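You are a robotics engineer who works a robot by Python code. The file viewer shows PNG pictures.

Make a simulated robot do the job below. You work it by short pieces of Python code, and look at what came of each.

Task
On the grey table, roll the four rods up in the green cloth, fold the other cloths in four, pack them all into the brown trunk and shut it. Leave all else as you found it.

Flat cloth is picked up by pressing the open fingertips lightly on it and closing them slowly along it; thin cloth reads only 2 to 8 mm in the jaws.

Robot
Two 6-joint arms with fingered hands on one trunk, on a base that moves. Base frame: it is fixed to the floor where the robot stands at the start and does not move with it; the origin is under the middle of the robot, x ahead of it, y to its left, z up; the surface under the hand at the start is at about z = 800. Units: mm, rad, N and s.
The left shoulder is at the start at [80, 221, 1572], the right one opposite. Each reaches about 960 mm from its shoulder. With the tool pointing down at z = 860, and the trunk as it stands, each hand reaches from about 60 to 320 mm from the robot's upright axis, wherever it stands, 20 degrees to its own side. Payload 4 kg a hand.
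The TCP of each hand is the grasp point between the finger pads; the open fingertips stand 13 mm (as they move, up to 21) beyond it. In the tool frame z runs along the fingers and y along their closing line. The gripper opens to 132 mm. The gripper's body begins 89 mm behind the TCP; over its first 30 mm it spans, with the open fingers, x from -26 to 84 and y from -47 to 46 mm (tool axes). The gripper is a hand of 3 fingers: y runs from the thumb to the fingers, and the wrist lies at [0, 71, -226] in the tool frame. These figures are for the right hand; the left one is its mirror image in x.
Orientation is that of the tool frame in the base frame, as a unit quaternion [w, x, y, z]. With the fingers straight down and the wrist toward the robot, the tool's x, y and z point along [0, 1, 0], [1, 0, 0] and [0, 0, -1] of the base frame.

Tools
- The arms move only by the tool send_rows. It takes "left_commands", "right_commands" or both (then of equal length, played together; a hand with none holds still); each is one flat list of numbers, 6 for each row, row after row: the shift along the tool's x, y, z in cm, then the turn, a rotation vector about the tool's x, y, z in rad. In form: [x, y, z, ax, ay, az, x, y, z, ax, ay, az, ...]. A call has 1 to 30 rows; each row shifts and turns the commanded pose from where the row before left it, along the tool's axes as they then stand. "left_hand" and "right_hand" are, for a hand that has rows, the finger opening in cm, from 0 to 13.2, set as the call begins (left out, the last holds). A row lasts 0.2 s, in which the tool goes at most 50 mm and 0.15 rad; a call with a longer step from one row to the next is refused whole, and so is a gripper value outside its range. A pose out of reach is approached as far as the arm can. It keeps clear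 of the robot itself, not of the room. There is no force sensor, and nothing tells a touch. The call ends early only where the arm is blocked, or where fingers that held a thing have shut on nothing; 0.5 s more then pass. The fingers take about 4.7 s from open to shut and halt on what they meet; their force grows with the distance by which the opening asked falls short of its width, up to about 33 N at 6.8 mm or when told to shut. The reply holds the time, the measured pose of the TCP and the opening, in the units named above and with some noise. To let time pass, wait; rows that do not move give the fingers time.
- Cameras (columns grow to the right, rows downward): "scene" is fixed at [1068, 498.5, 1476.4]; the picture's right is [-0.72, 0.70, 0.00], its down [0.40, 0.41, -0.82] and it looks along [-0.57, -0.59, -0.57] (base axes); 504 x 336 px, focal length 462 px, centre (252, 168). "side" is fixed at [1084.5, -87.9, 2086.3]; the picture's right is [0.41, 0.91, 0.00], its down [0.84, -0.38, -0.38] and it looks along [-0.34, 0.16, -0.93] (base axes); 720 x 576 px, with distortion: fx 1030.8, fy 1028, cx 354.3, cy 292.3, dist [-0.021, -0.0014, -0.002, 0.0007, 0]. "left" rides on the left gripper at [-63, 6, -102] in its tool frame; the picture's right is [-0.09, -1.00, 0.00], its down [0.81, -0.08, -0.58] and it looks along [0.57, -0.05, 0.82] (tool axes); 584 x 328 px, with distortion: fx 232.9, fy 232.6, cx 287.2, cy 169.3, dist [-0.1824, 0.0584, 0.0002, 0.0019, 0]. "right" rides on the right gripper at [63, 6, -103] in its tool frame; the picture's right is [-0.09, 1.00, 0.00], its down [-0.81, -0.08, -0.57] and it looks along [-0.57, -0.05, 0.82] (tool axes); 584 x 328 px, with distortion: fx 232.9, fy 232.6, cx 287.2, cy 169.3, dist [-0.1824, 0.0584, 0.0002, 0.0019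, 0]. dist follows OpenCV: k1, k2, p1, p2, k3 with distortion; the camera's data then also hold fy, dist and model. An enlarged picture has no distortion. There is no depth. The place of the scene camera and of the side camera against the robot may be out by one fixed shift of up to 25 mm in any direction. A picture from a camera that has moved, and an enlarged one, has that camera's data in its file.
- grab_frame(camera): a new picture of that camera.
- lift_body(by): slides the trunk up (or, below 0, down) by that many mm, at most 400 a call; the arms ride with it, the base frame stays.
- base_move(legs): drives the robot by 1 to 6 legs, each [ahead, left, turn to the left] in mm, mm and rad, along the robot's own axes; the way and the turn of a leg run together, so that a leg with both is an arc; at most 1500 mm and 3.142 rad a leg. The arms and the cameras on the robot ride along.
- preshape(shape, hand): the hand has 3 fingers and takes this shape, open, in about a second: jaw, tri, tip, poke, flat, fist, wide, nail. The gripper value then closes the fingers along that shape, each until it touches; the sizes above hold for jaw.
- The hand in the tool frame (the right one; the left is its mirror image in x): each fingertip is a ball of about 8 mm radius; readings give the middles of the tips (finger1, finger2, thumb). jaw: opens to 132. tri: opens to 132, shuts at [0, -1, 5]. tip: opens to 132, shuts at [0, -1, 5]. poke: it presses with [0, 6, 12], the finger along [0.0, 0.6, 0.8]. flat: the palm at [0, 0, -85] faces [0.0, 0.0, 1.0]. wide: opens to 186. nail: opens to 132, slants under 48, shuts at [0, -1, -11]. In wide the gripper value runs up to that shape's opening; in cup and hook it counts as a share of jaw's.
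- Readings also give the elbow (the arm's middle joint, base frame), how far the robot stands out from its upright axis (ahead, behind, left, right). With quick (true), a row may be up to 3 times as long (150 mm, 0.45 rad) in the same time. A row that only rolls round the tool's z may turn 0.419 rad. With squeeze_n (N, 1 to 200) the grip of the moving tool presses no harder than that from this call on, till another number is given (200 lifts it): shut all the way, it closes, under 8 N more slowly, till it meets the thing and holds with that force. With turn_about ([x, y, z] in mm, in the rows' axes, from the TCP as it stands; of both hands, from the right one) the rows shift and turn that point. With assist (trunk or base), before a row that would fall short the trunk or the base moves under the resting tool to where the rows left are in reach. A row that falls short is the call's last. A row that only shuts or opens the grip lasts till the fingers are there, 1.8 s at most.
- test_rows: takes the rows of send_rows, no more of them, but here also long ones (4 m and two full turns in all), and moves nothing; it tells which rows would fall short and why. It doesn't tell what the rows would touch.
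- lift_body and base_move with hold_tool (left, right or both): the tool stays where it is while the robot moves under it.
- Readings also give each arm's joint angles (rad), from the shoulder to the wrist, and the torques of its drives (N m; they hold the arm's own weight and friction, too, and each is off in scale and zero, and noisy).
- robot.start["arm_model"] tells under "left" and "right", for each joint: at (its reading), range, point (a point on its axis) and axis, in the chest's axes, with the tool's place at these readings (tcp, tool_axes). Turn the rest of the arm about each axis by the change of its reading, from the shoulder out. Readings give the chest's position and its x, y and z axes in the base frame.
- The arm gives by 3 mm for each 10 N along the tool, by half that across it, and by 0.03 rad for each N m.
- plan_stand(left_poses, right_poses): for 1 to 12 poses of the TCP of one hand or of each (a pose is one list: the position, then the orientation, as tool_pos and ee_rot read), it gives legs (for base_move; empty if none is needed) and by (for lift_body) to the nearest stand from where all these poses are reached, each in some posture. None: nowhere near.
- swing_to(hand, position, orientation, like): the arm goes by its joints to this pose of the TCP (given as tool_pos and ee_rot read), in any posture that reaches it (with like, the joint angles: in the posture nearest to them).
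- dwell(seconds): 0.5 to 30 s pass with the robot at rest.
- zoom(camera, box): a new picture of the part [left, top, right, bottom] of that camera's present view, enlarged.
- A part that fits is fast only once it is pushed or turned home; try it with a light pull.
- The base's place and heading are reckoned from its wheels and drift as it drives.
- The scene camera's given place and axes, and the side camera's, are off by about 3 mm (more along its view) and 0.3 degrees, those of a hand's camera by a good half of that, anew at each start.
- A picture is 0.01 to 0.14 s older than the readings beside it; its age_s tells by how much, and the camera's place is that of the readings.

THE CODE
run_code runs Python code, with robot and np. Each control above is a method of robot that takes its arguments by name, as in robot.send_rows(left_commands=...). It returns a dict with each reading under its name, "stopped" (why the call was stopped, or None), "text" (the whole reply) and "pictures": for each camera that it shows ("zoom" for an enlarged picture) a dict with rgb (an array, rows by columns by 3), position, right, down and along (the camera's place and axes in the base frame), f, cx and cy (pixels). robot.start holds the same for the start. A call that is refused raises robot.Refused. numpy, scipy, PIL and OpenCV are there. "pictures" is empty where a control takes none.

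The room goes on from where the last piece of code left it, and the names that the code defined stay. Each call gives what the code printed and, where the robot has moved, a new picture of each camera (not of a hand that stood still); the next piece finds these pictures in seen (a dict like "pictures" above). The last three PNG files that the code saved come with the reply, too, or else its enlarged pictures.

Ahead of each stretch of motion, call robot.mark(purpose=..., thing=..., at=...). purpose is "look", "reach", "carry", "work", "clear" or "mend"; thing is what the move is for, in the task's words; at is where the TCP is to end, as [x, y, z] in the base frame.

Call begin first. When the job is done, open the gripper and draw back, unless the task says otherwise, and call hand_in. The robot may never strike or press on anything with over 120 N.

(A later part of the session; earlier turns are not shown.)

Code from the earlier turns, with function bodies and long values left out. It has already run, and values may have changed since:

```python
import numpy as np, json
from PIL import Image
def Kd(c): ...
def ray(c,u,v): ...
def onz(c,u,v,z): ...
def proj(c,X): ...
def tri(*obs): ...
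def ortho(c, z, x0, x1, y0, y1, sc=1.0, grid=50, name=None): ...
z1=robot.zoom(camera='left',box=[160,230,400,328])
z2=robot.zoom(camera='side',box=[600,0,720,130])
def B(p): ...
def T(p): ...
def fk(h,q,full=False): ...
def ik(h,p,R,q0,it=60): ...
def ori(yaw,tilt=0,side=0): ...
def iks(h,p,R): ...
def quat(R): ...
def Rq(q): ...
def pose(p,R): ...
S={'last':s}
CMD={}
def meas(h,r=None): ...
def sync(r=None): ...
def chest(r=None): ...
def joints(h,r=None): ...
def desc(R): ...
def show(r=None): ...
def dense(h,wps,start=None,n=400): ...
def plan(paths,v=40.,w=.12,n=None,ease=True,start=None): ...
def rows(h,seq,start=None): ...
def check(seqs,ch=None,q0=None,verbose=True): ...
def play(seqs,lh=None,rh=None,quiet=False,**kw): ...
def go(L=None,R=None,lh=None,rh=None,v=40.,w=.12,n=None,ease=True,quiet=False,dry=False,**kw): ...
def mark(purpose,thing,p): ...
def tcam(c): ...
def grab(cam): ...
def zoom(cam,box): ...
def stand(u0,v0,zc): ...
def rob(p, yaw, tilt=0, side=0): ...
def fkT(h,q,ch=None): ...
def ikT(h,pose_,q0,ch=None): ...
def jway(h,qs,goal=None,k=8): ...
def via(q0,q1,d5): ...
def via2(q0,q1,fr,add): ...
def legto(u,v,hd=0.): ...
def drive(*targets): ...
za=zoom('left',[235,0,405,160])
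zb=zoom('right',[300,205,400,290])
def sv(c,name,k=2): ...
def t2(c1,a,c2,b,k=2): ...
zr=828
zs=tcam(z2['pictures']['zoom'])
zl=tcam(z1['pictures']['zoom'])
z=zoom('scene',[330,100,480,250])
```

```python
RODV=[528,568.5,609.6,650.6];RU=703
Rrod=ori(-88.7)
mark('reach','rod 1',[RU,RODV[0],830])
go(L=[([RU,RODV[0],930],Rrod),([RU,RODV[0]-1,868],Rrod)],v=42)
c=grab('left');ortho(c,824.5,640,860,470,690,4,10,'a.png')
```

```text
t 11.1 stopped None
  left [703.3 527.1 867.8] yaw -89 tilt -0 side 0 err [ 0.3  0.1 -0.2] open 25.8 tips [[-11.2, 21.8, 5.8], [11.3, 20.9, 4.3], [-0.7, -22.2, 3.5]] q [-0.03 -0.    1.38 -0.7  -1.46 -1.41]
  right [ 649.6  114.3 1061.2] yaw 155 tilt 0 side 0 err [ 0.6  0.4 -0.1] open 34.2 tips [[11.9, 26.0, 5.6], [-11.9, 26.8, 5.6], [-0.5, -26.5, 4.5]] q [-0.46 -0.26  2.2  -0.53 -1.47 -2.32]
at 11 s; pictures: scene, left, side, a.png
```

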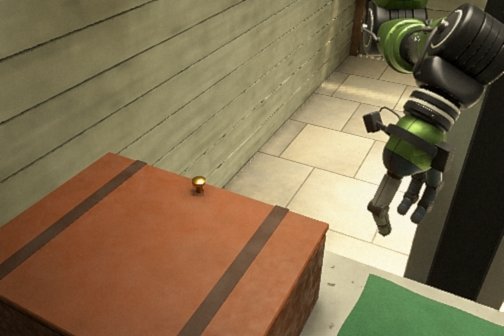

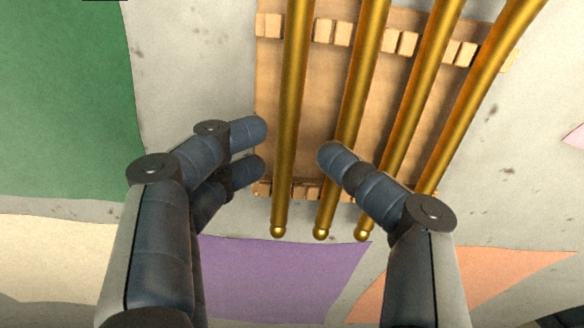

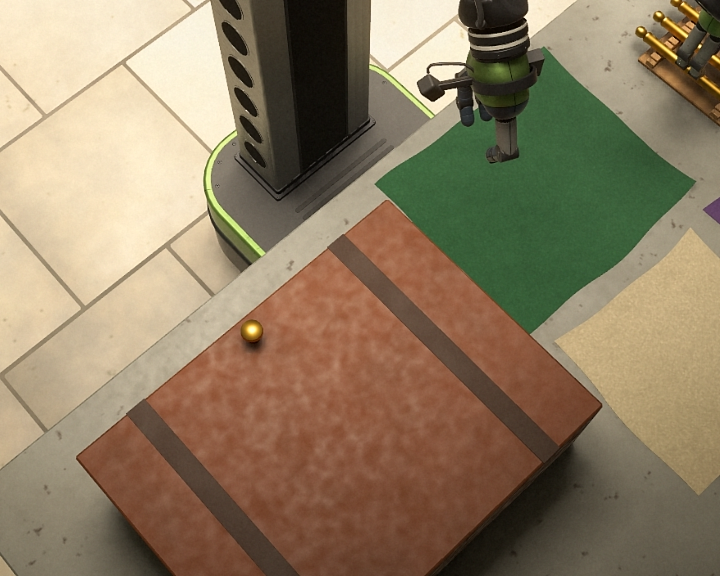

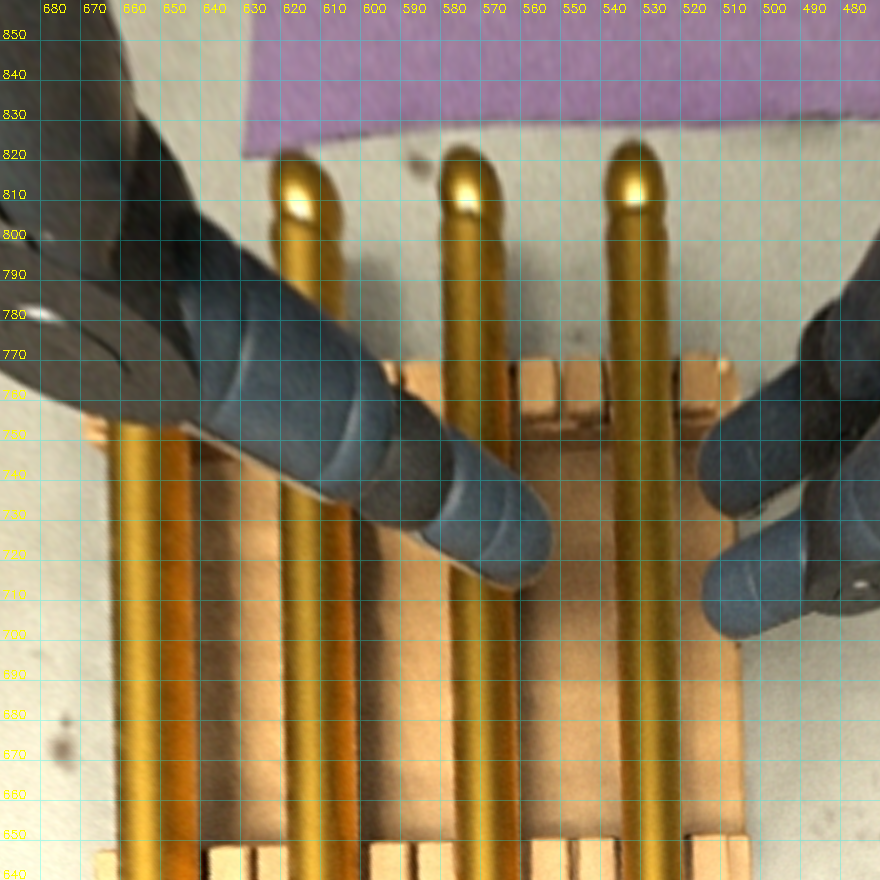

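```python
def hold(h,n): return {k:[CMD[k]]*n for k in (h if isinstance(h,(list,tuple)) else [h])}
go(L=[([RU,RODV[0]-.5,831],Rrod)],v=14,quiet=True)
r=play(hold('left',2),lh=0,squeeze_n=14)
mark('carry','rod 1',[666,237,815])
go(L=[([RU,RODV[0]-.5,870],Rrod)],v=18)
```

```text
t 14.1 stopped None
  left [703.  527.7 830.5] yaw -89 tilt -0 side 0 err [-0.   0.2 -0.5] open 12.2 tips [[-12.0, 14.4, 5.4], [12.3, 14.6, 5.7], [-0.2, -14.1, 4.4]] q [-0.03  0.04  1.22 -0.72 -1.37 -1.33]
  right [ 649.7  114.4 1061.2] yaw 155 tilt 0 side 0 err [ 0.6  0.5 -0.1] open 34.2 tips [[11.9, 26.0, 5.6], [-11.9, 26.8, 5.6], [-0.5, -26.5, 4.5]] q [-0.46 -0.26  2.2  -0.53 -1.47 -2.32]
t 15.6 stopped None
  left [702.6 528.1 869.2] yaw -89 tilt -0 side 0 err [-0.4  0.6 -0.8] open 12.2 tips [[-12.0, 14.4, 5.4], [12.3, 14.6, 5.7], [-0.2, -14.1, 4.4]] q [-0.02 -0.01  1.39 -0.7  -1.46 -1.42]
  right [ 649.8  114.4 1061.2] yaw 155 tilt 0 side 0 err [ 0.7  0.5 -0.1] open 34.2 tips [[11.9, 26.0, 5.6], [-11.9, 26.8, 5.6], [-0.5, -26.5, 4.5]] q [-0.46 -0.26  2.2  -0.53 -1.47 -2.32]
at 16 s; pictures: scene, left, side
```

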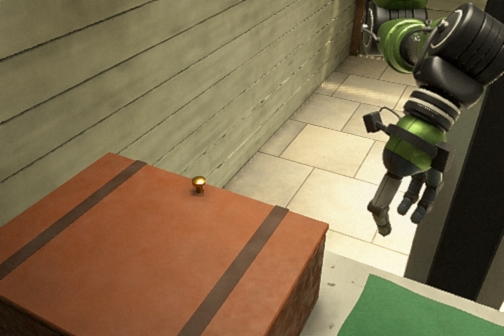

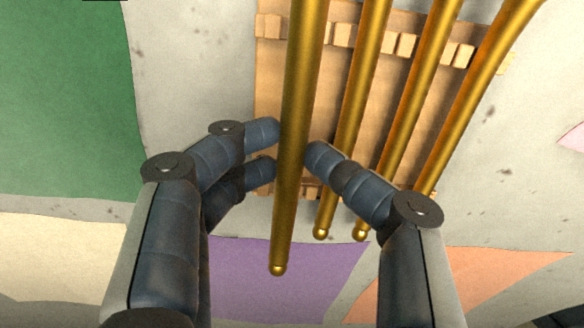

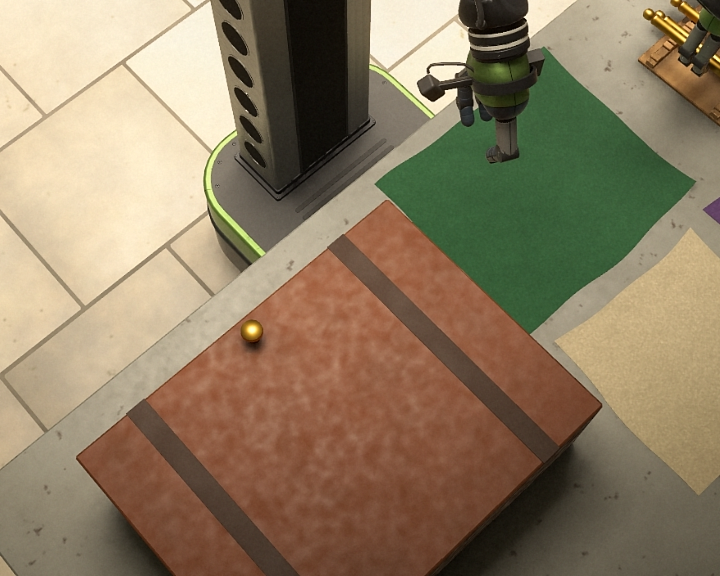

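```python
def test(seqs):
    N=len(next(iter(seqs.values())));st=max(1,int(np.ceil(N/30)))
    a={h+'_commands':rows(h,sq[st-1::st]) for h,sq in seqs.items()}
    t=robot.test_rows(**a)['text'];t='\n'.join(l for l in t.split('\n') if 'fingertips at' not in l);print(t);return t.startswith('every row')
Rput=ori(-180)
sq=plan({'left':[([695,470,885],ori(-105)),([672,290,865],ori(-165)),([666,237,835],Rput)]},v=38,w=.13)
check(sq)
if test(sq):
    play(sq,quiet=True)
    go(L=[([666,237,816],Rput)],v=8)
```

```text
left 15 rows; ik err 0.0 margins [1.14 1.03 1.03 2.16 0.55 0.91] max dq 0.07 end [-0.73 -0.02  1.3  -0.62 -0.82 -2.09]
every row is in reach
t 21.1 stopped None
  left [666.3 237.2 815.6] yaw 180 tilt -0 side -0 err [ 0.3  0.2 -0.4] open 12.0 tips [[-11.9, 12.5, 4.6], [12.3, 14.6, 5.7], [0.3, -14.0, 4.0]] q [-0.73 -0.01  1.22 -0.66 -0.77 -2.04]
  right [ 649.7  113.9 1061.1] yaw 155 tilt 0 side 0 err [ 0.6  0.  -0.2] open 34.2 tips [[11.9, 26.0, 5.6], [-11.9, 26.8, 5.6], [-0.5, -26.5, 4.5]] q [-0.46 -0.26  2.2  -0.53 -1.47 -2.32]
at 21 s; pictures: scene, left, side
```

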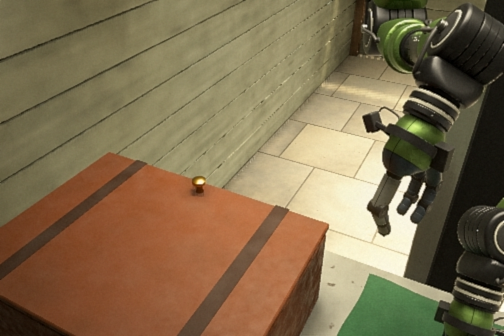

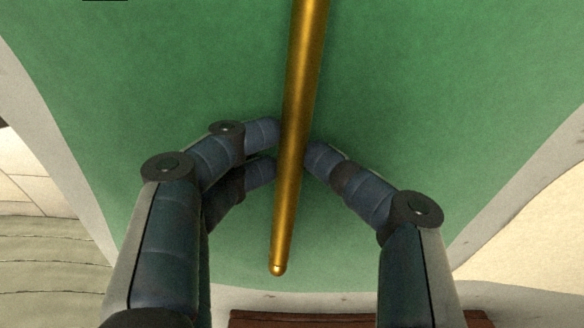

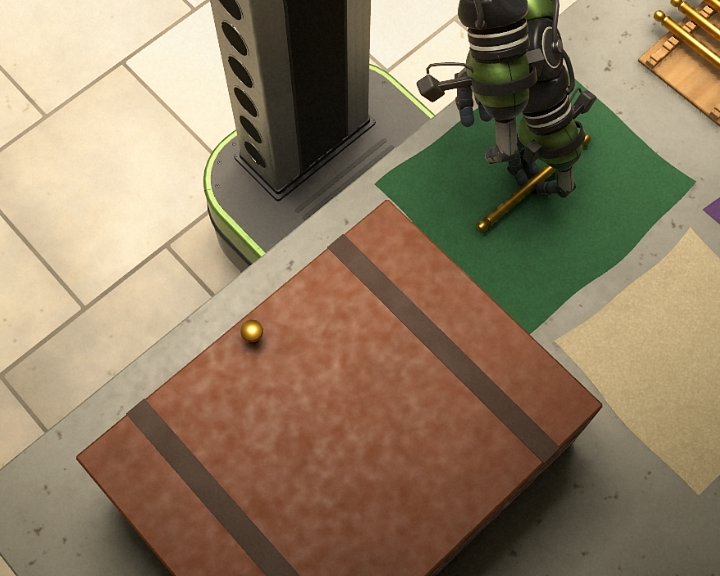

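```python
c=zoom('left',[230,100,350,290]);sv(c,'a.png')
c2=zoom('right',[250,60,400,200]);sv(c2,'b.png')
c3=zoom('side',[460,110,610,250]);sv(c3,'c.png',1.5)
cl=tcam(seen['left']);p,r_=ray(cl,277.5,269.5);print(p+r_*((237-104.5)-p[1])/r_[1]); print(S['last']['left_joint torques'])
```

```text
[667.83039771 132.5        817.28864214]
[1.32, 6.52, 1.09, 10.83, -0.37, 0.1, 0.09]
at 21 s; pictures: a.png, b.png, c.png
```

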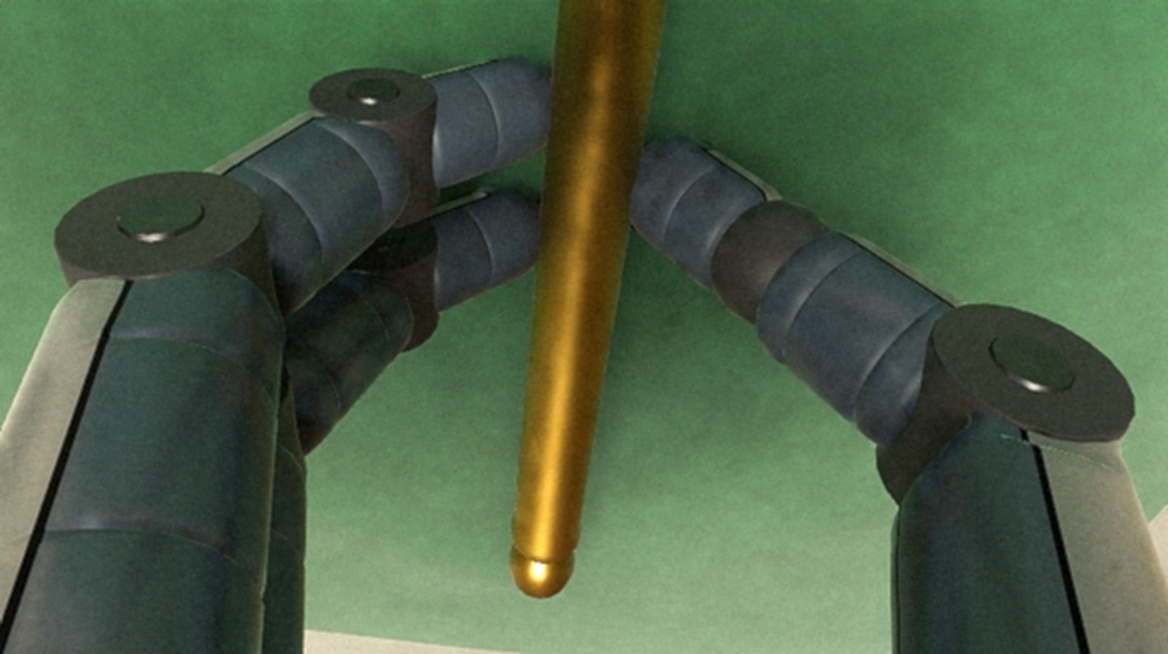

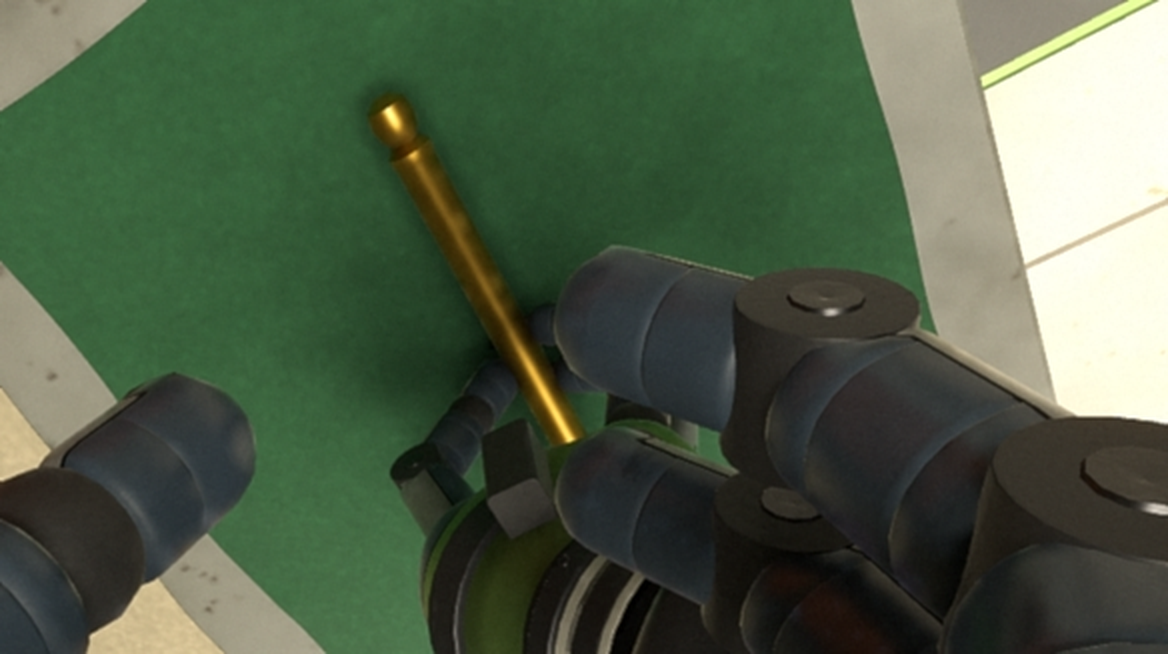

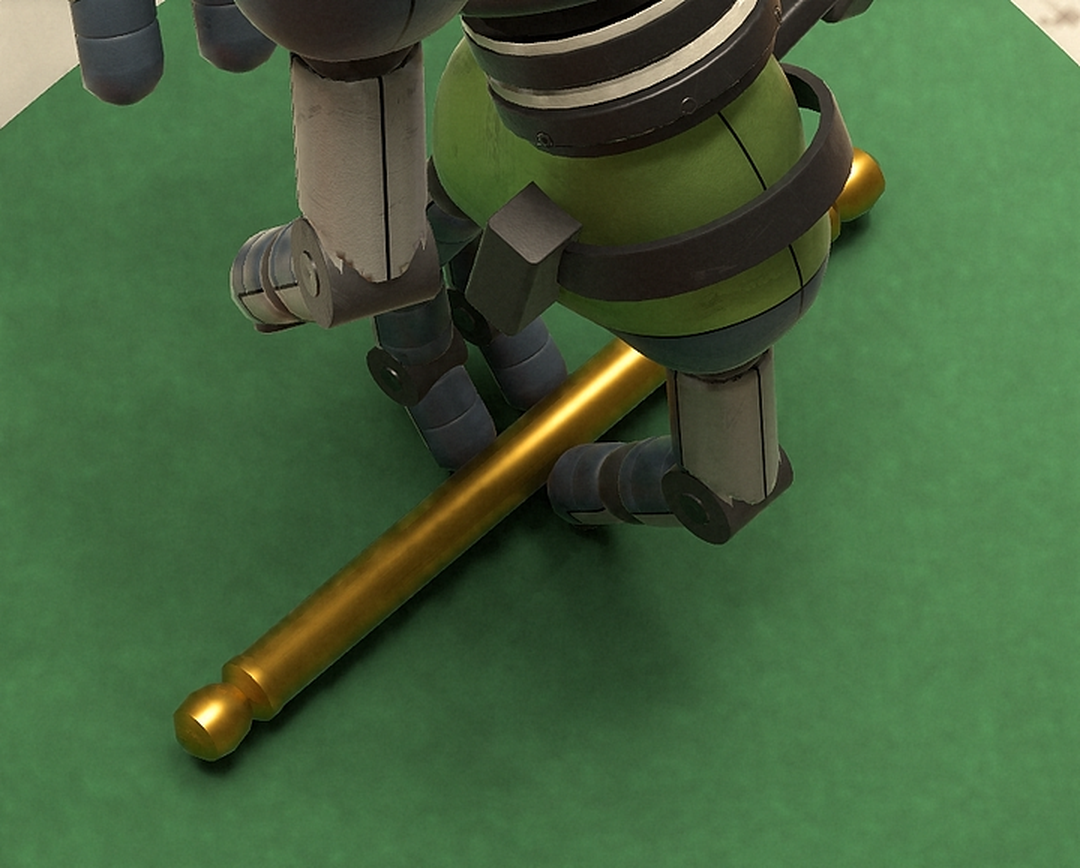

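```python
print(t2(c,(540,568),c2,(393,122)))
go(L=[([666,237,814],Rput)],n=1,quiet=True)
mark('clear','rod 1',[668,250,865])
play(hold('left',2),lh=26,quiet=True)
go(L=[([666,238,840],Rput),([672,290,870],ori(-165))],v=25)
c2=zoom('right',[250,60,400,200]);sv(c2,'b.png')
ortho(tcam(seen['side']),809,500,840,40,440,2.5,20,'a.png');
```

```text
(array([665.7, 130.7, 814.5]), [1.7, 1.7])
t 25.4 stopped None
  left [672.5 290.7 869.1] yaw -165 tilt -0 side 0 err [ 0.5  0.7 -0.9] open 27.0 tips [[-12.1, 21.0, 4.7], [12.4, 21.6, 5.8], [-0.5, -22.2, 4.0]] q [-0.63 -0.11  1.5  -0.63 -1.01 -2.01]
  right [ 649.7  114.  1061.1] yaw 155 tilt 0 side 0 err [ 0.7  0.1 -0.2] open 34.2 tips [[11.9, 26.0, 5.6], [-11.9, 26.8, 5.6], [-0.5, -26.5, 4.5]] q [-0.46 -0.26  2.2  -0.53 -1.47 -2.32]
at 25 s; pictures: scene, left, side, b.png, a.png
```

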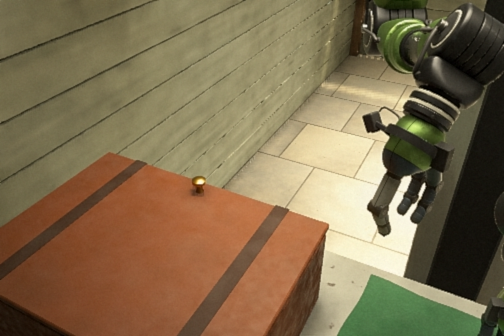

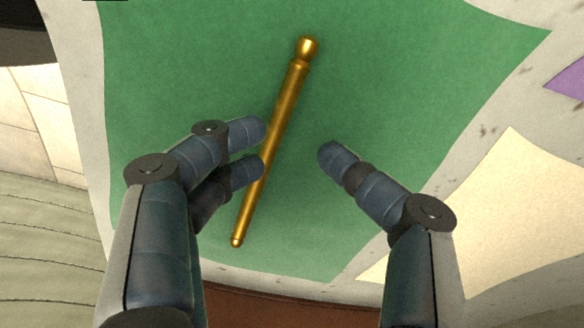

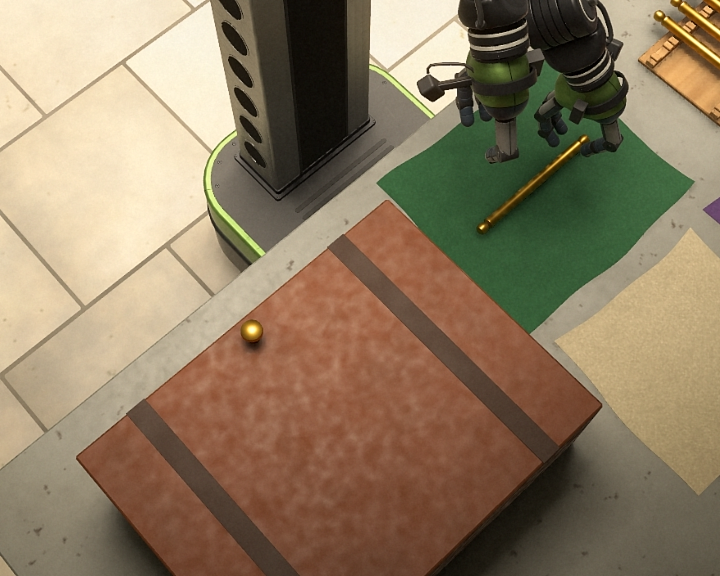

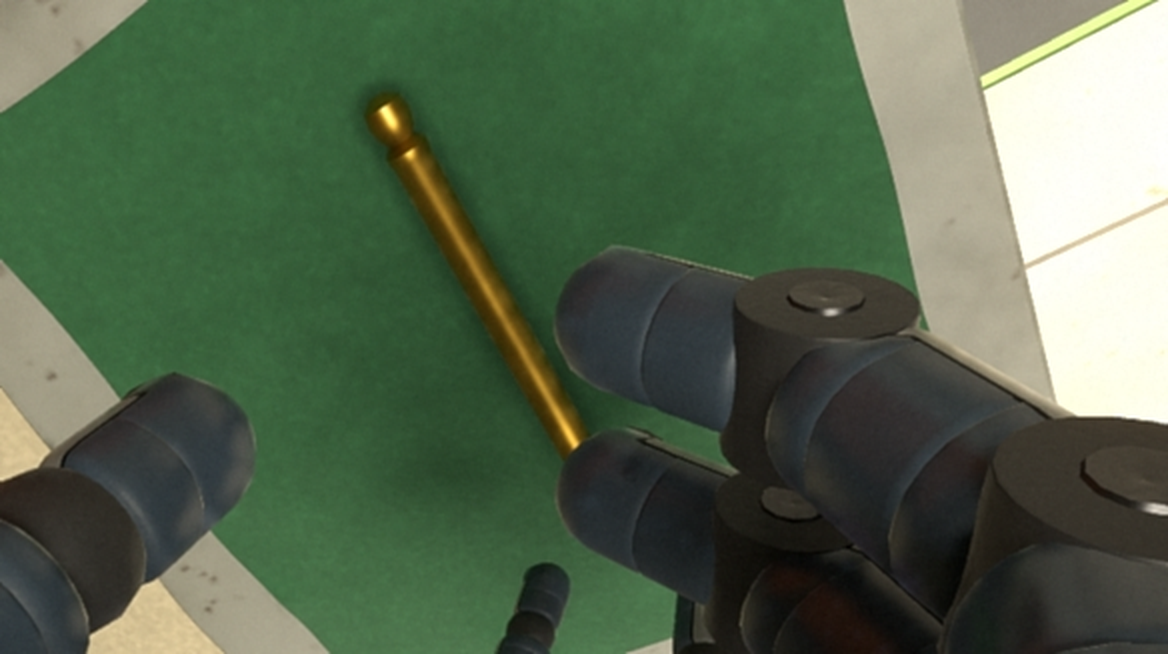

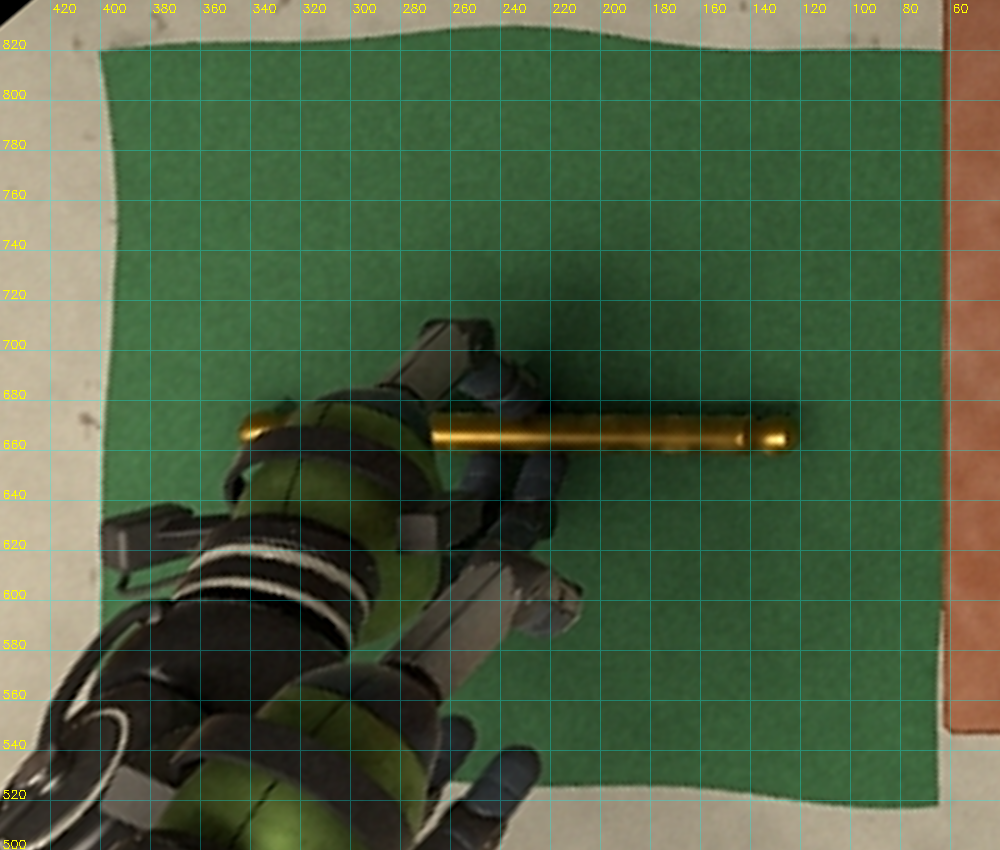

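```python
cl=tcam(seen['left']);print('rest',tri((cl,236.5,241),(c2,389/2-.25,120/2-.25)))
RODV=[528.3,569.4,610.6,652.0]
def fetch(i,zg=832.5):
    mark('reach',f'rod {i+1}',[RU,RODV[i],zg])
    sq=plan({'left':[([697,RODV[i]-70,885],ori(-103)),([RU,RODV[i]-1.2,858],Rrod)]},v=42,w=.135)
    play(sq,lh=26,quiet=True)
    go(L=[([RU,RODV[i]-1.2,zg],Rrod)],v=14,quiet=True)
    r=play(hold('left',2),lh=0,squeeze_n=14,quiet=True)
    print('grip',r['left_opening']);assert 9<r['left_opening']<17
def bring(i,u):
    mark('carry',f'rod {i+1}',[u,237,815])
    sq=plan({'left':[([RU,RODV[i]-1.2,858],Rrod),([690,RODV[i]-70,885],ori(-103)),([u+8,290,865],ori(-165)),([u,237,835],Rput)]},v=36,w=.13)
    play(sq,quiet=True)
fetch(1);bring(1,626)
r=go(L=[([626,237,815.5],Rput)],v=8)
c=zoom('left',[200,100,400,290]);sv(c,'a.png')
```

```text
rest (array([668. , 131. , 808.4]), [2.4, 2.4])
grip 12.5
t 36.6 stopped None
  left [626.1 237.3 814.8] yaw -180 tilt 0 side -0 err [ 0.1  0.3 -0.7] open 12.5 tips [[-12.0, 16.0, 4.7], [11.9, 15.9, 4.1], [0.3, -12.1, 2.6]] q [-0.82 -0.09  1.3  -0.7  -0.82 -1.94]
  right [ 649.7  114.  1061.1] yaw 155 tilt 0 side 0 err [ 0.7  0.1 -0.2] open 34.2 tips [[11.9, 26.0, 5.6], [-11.9, 26.8, 5.6], [-0.5, -26.5, 4.5]] q [-0.46 -0.26  2.2  -0.53 -1.47 -2.32]
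at 37 s; pictures: scene, left, side, a.png
```

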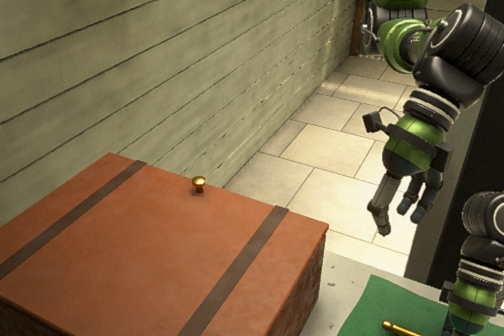

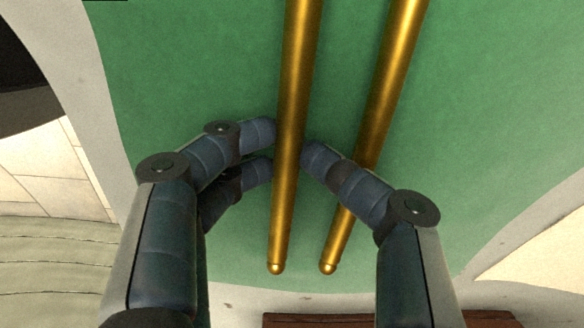

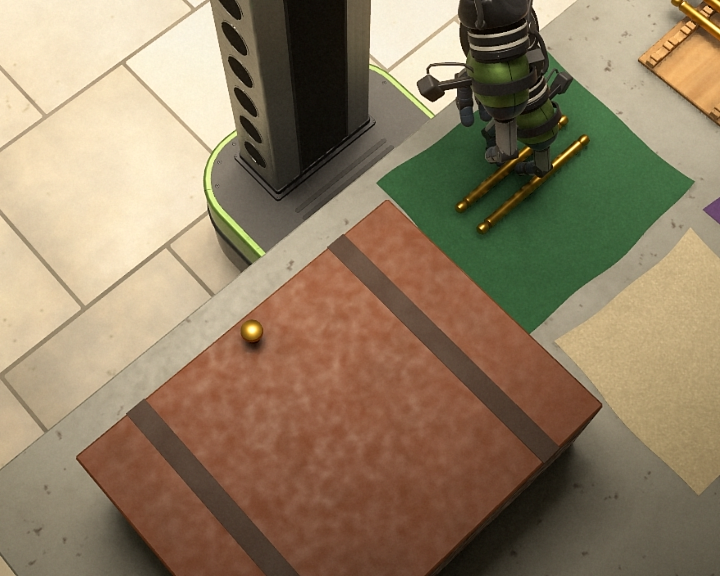

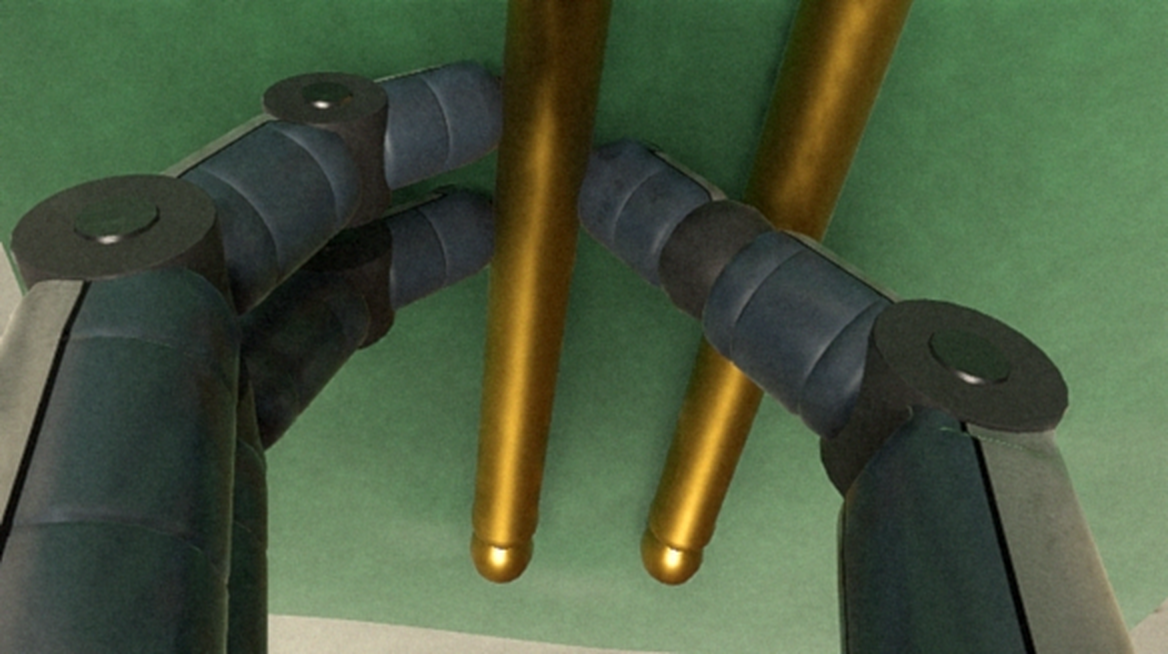

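```python
go(L=[([627,237,814],Rput)],n=1,quiet=True)
mark('clear','rod 2',[632,290,870])
play(hold('left',2),lh=22,quiet=True)
go(L=[([627,238,840],Rput),([640,300,872],ori(-163))],v=25,quiet=True)
cl=grab('left');ortho(cl,809,540,760,100,380,3.5,10,'a.png')
fetch(2,834.5)
mark('carry','rod 3',[646,237,830])
sq=plan({'left':[([RU,RODV[2]-1.2,860],Rrod),([690,RODV[2]-80,890],ori(-103)),([654,290,872],ori(-165)),([646,237,845],Rput)]},v=36,w=.13)
play(sq)
cl=grab('left');ortho(cl,809,540,760,100,380,3.5,10,'b.png');
```

```text
grip 14.5
t 50.9 stopped None
  left [645.6 236.8 844.4] yaw -180 tilt -0 side 0 err [-0.4 -0.2 -0.6] open 14.5 tips [[-12.3, 15.6, 4.5], [11.7, 16.8, 5.6], [-0.4, -11.0, 3.0]] q [-0.78 -0.08  1.4  -0.63 -0.88 -2.06]
  right [ 649.8  113.9 1061. ] yaw 155 tilt 0 side 0 err [ 0.7 -0.  -0.3] open 34.2 tips [[11.9, 26.0, 5.6], [-11.9, 26.8, 5.6], [-0.5, -26.5, 4.5]] q [-0.46 -0.26  2.2  -0.53 -1.47 -2.32]
at 51 s; pictures: scene, left, side, a.png, b.png
```

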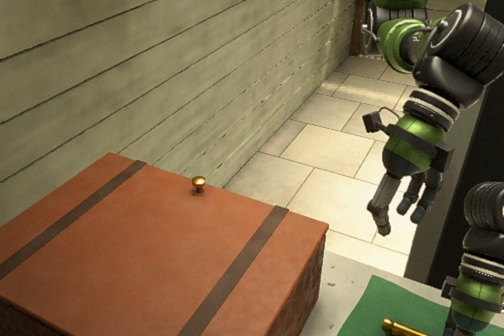

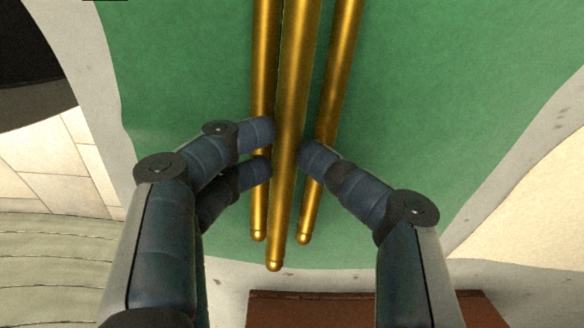

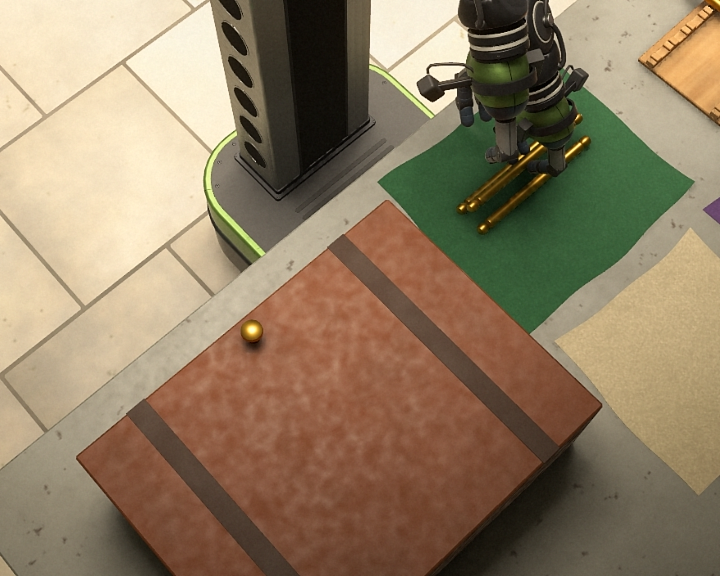

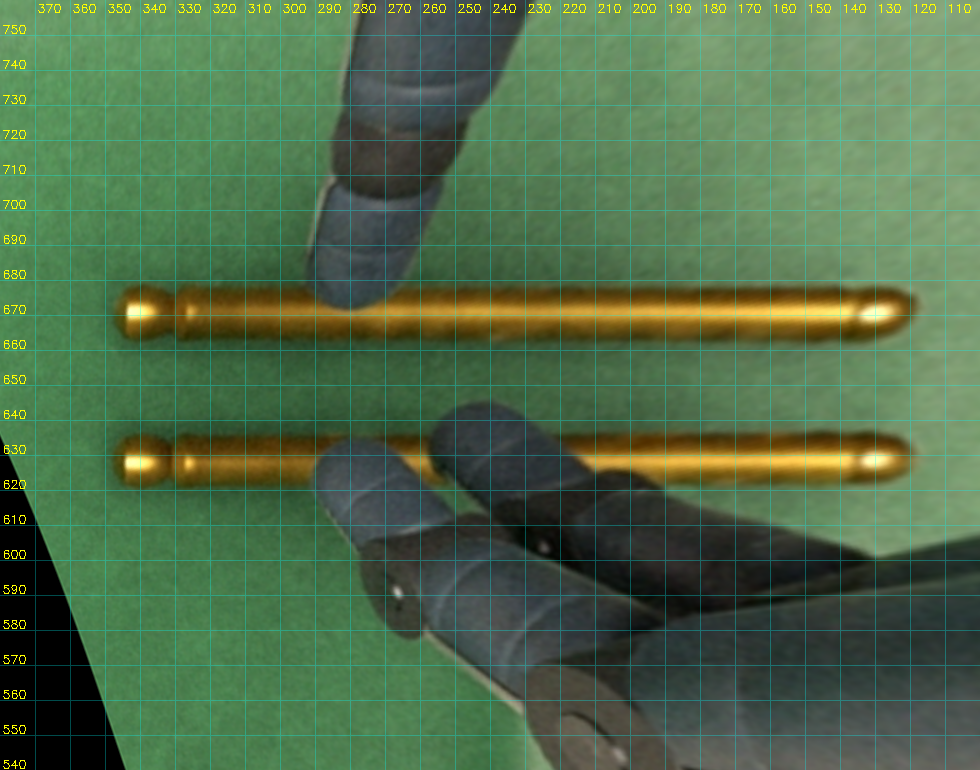

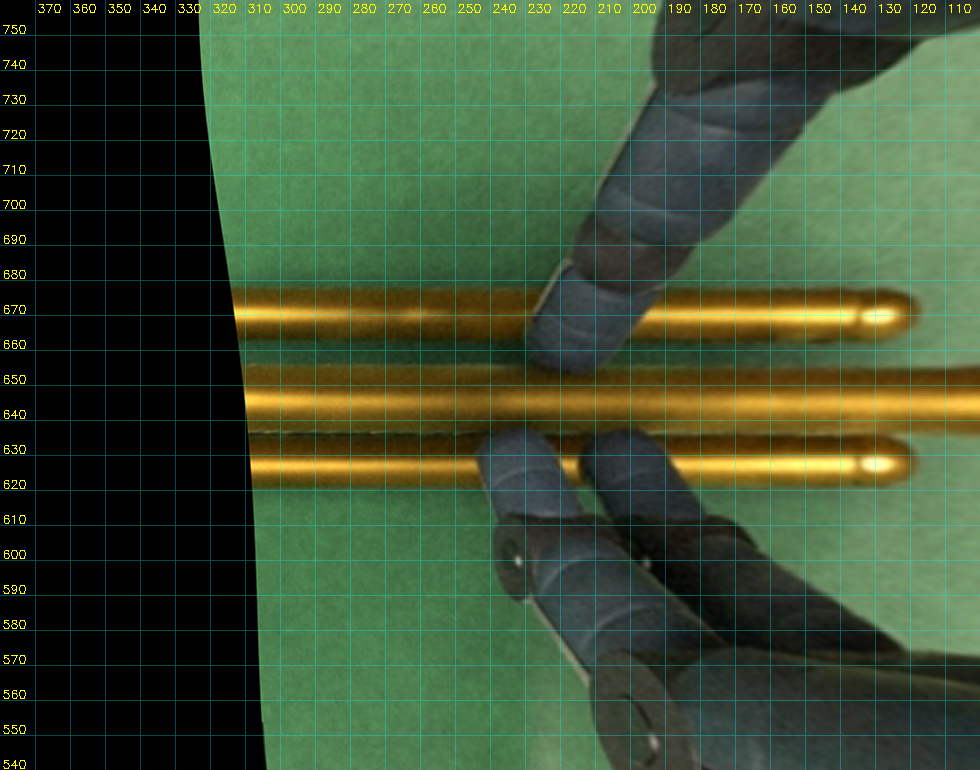

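```python
go(L=[([650.5,237,831],Rput)],v=8,quiet=True)
mark('clear','rod 3',[655,290,870])
play(hold('left',2),lh=22,quiet=True)
go(L=[([651,240,848],Rput),([660,300,872],ori(-163))],v=25,quiet=True)
cl=grab('left');ortho(cl,809,500,760,100,380,3.5,10,'a.png');
```

```text
at 56 s; pictures: scene, left, side, a.png
```

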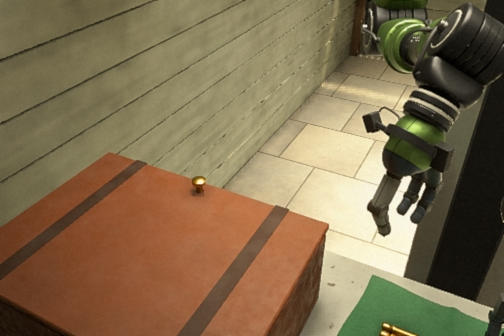

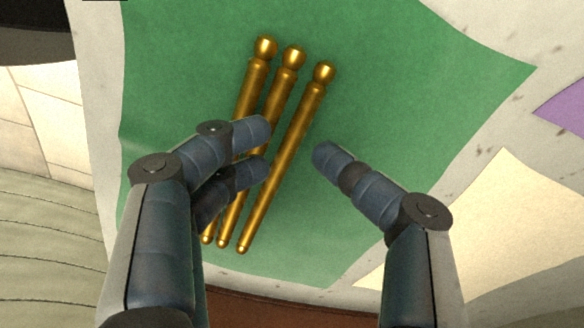

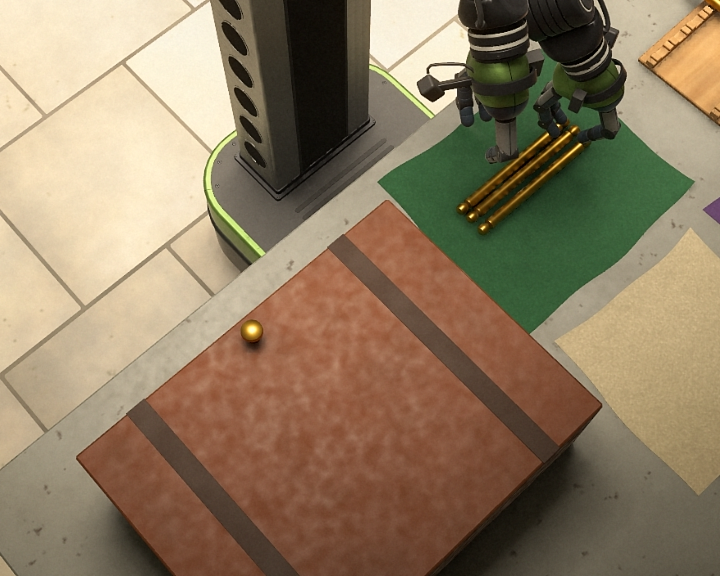

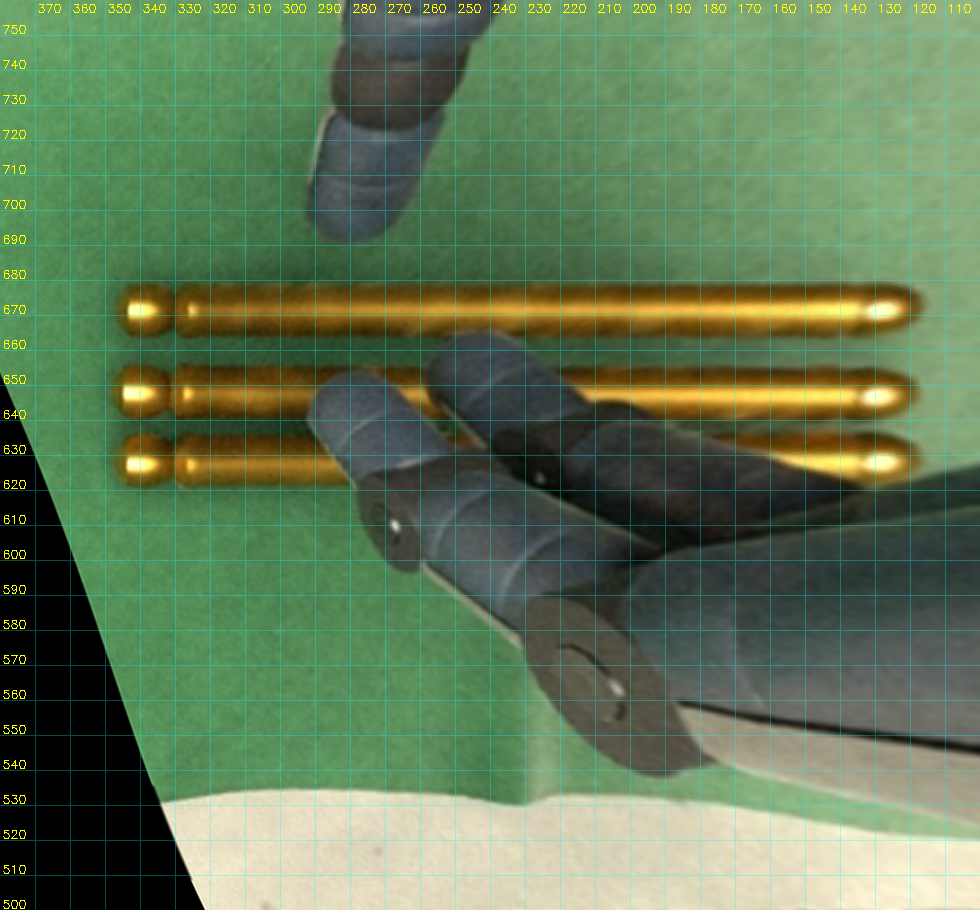

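```python
fetch(3,834)
mark('carry','rod 4',[610,237,824])
Rt=ori(-180,25)
sq=plan({'left':[([RU,RODV[3]-1.2,860],Rrod),([685,RODV[3]-100,890],ori(-105)),([620,295,872],ori(-165,18)),([609,237,840],Rt)]},v=36,w=.13)
check(sq)
assert test(sq)
play(sq,quiet=True)
go(L=[([609.5,237,824.5],Rt)],v=8)
c=zoom('side',[440,90,610,250]);sv(c,'c.png',1.5)
```

```text
grip 14.0
left 17 rows; ik err 0.0 margins [0.75 0.83 0.89 1.54 0.74 1.26] max dq 0.12 end [-1.12 -0.2   1.32 -1.32 -1.   -1.3 ]
every row is in reach
t 67.7 stopped None
  left [608.4 236.8 824.3] yaw 180 tilt 25 side 0 err [-1.1 -0.2 -0.2] open 13.0 tips [[-12.5, 16.3, 4.9], [11.9, 15.8, 4.0], [0.4, -12.9, 3.5]] q [-1.13 -0.18  1.25 -1.35 -0.99 -1.24]
  right [ 649.5  114.  1061.2] yaw 155 tilt 0 side 0 err [ 0.4  0.1 -0.1] open 34.2 tips [[11.9, 26.0, 5.6], [-11.9, 26.8, 5.6], [-0.5, -26.5, 4.5]] q [-0.46 -0.26  2.2  -0.53 -1.47 -2.32]
at 68 s; pictures: scene, left, side, c.png
```

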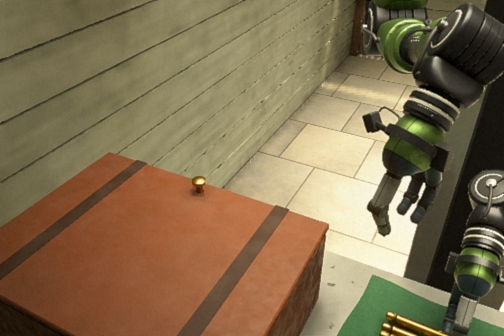

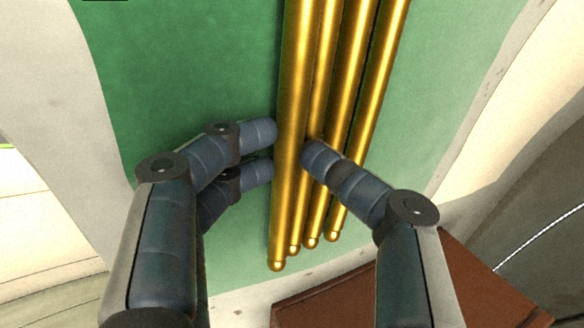

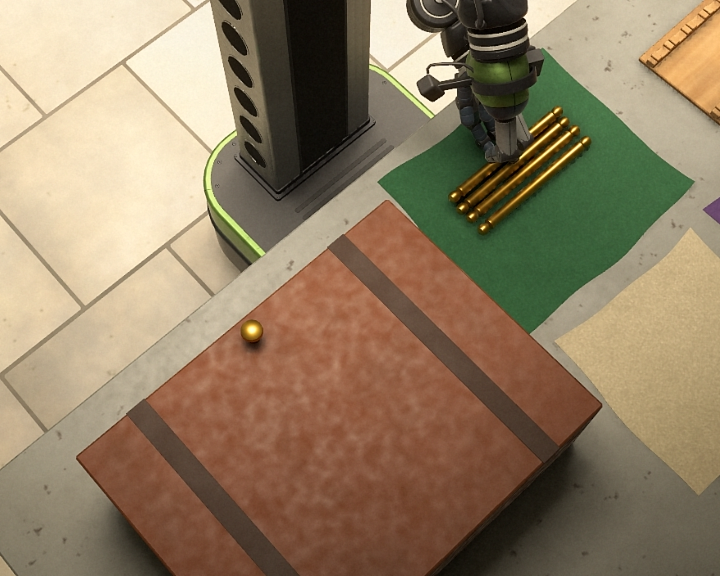

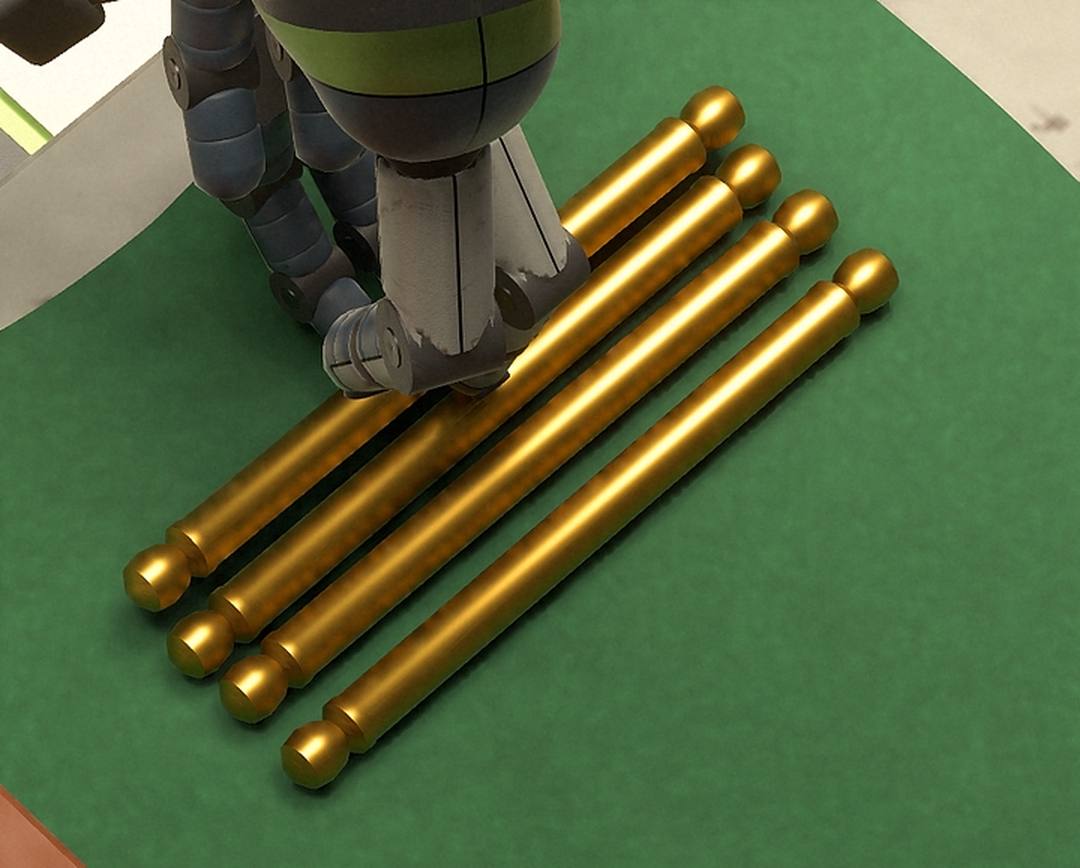

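```python
mark('clear','rod 4',[600,260,850])
play(hold('left',2),lh=22,quiet=True)
Rp=ori(180,-1.5)
mark('reach','green cloth',[548,368,850])
Lw=[([604,240,845],Rt),([570,320,865],ori(180,10)),([548,368,850],Rp)]
Rw=[([635,108,1045],ori(158)),([570,100,930],ori(172,3)),([545,105,850],Rp)]
sq=plan({'left':Lw,'right':Rw},v=32,w=.1);check(sq)
assert test(sq)
play(sq,lh=28,rh=28)
cl=grab('left');cr=grab('right')
ortho(cl,801.5,480,720,200,440,3.5,10,'a.png');ortho(cr,801.5,480,720,30,270,3.5,10,'b.png');
```

```text
left 10 rows; ik err 0.0 margins [0.75 0.68 0.84 1.54 1.01 0.75] max dq 0.16 end [-0.59 -0.47  1.72 -0.53 -0.74 -2.25]
right 10 rows; ik err 0.0 margins [1.35 0.61 0.37 2.31 0.58 0.66] max dq 0.11 end [-0.52 -0.5   1.74 -0.5  -0.7  -2.33]
every row is in reach
t 72.2 stopped None
  left [547.4 368.5 849.4] yaw 180 tilt -1 side 0 err [-0.6  0.5 -0.6] open 27.0 tips [[-11.8, 21.4, 4.1], [11.6, 21.7, 5.1], [0.7, -22.4, 4.9]] q [-0.6  -0.48  1.73 -0.55 -0.74 -2.23]
  right [545.9 104.9 849.3] yaw 180 tilt -1 side -0 err [ 0.9 -0.1 -0.7] open 28.5 tips [[12.0, 22.3, 5.2], [-12.4, 22.8, 4.8], [-0.6, -22.3, 3.6]] q [-0.53 -0.5   1.74 -0.52 -0.7  -2.3 ]
at 72 s; pictures: scene, right, left, side, a.png, b.png
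```

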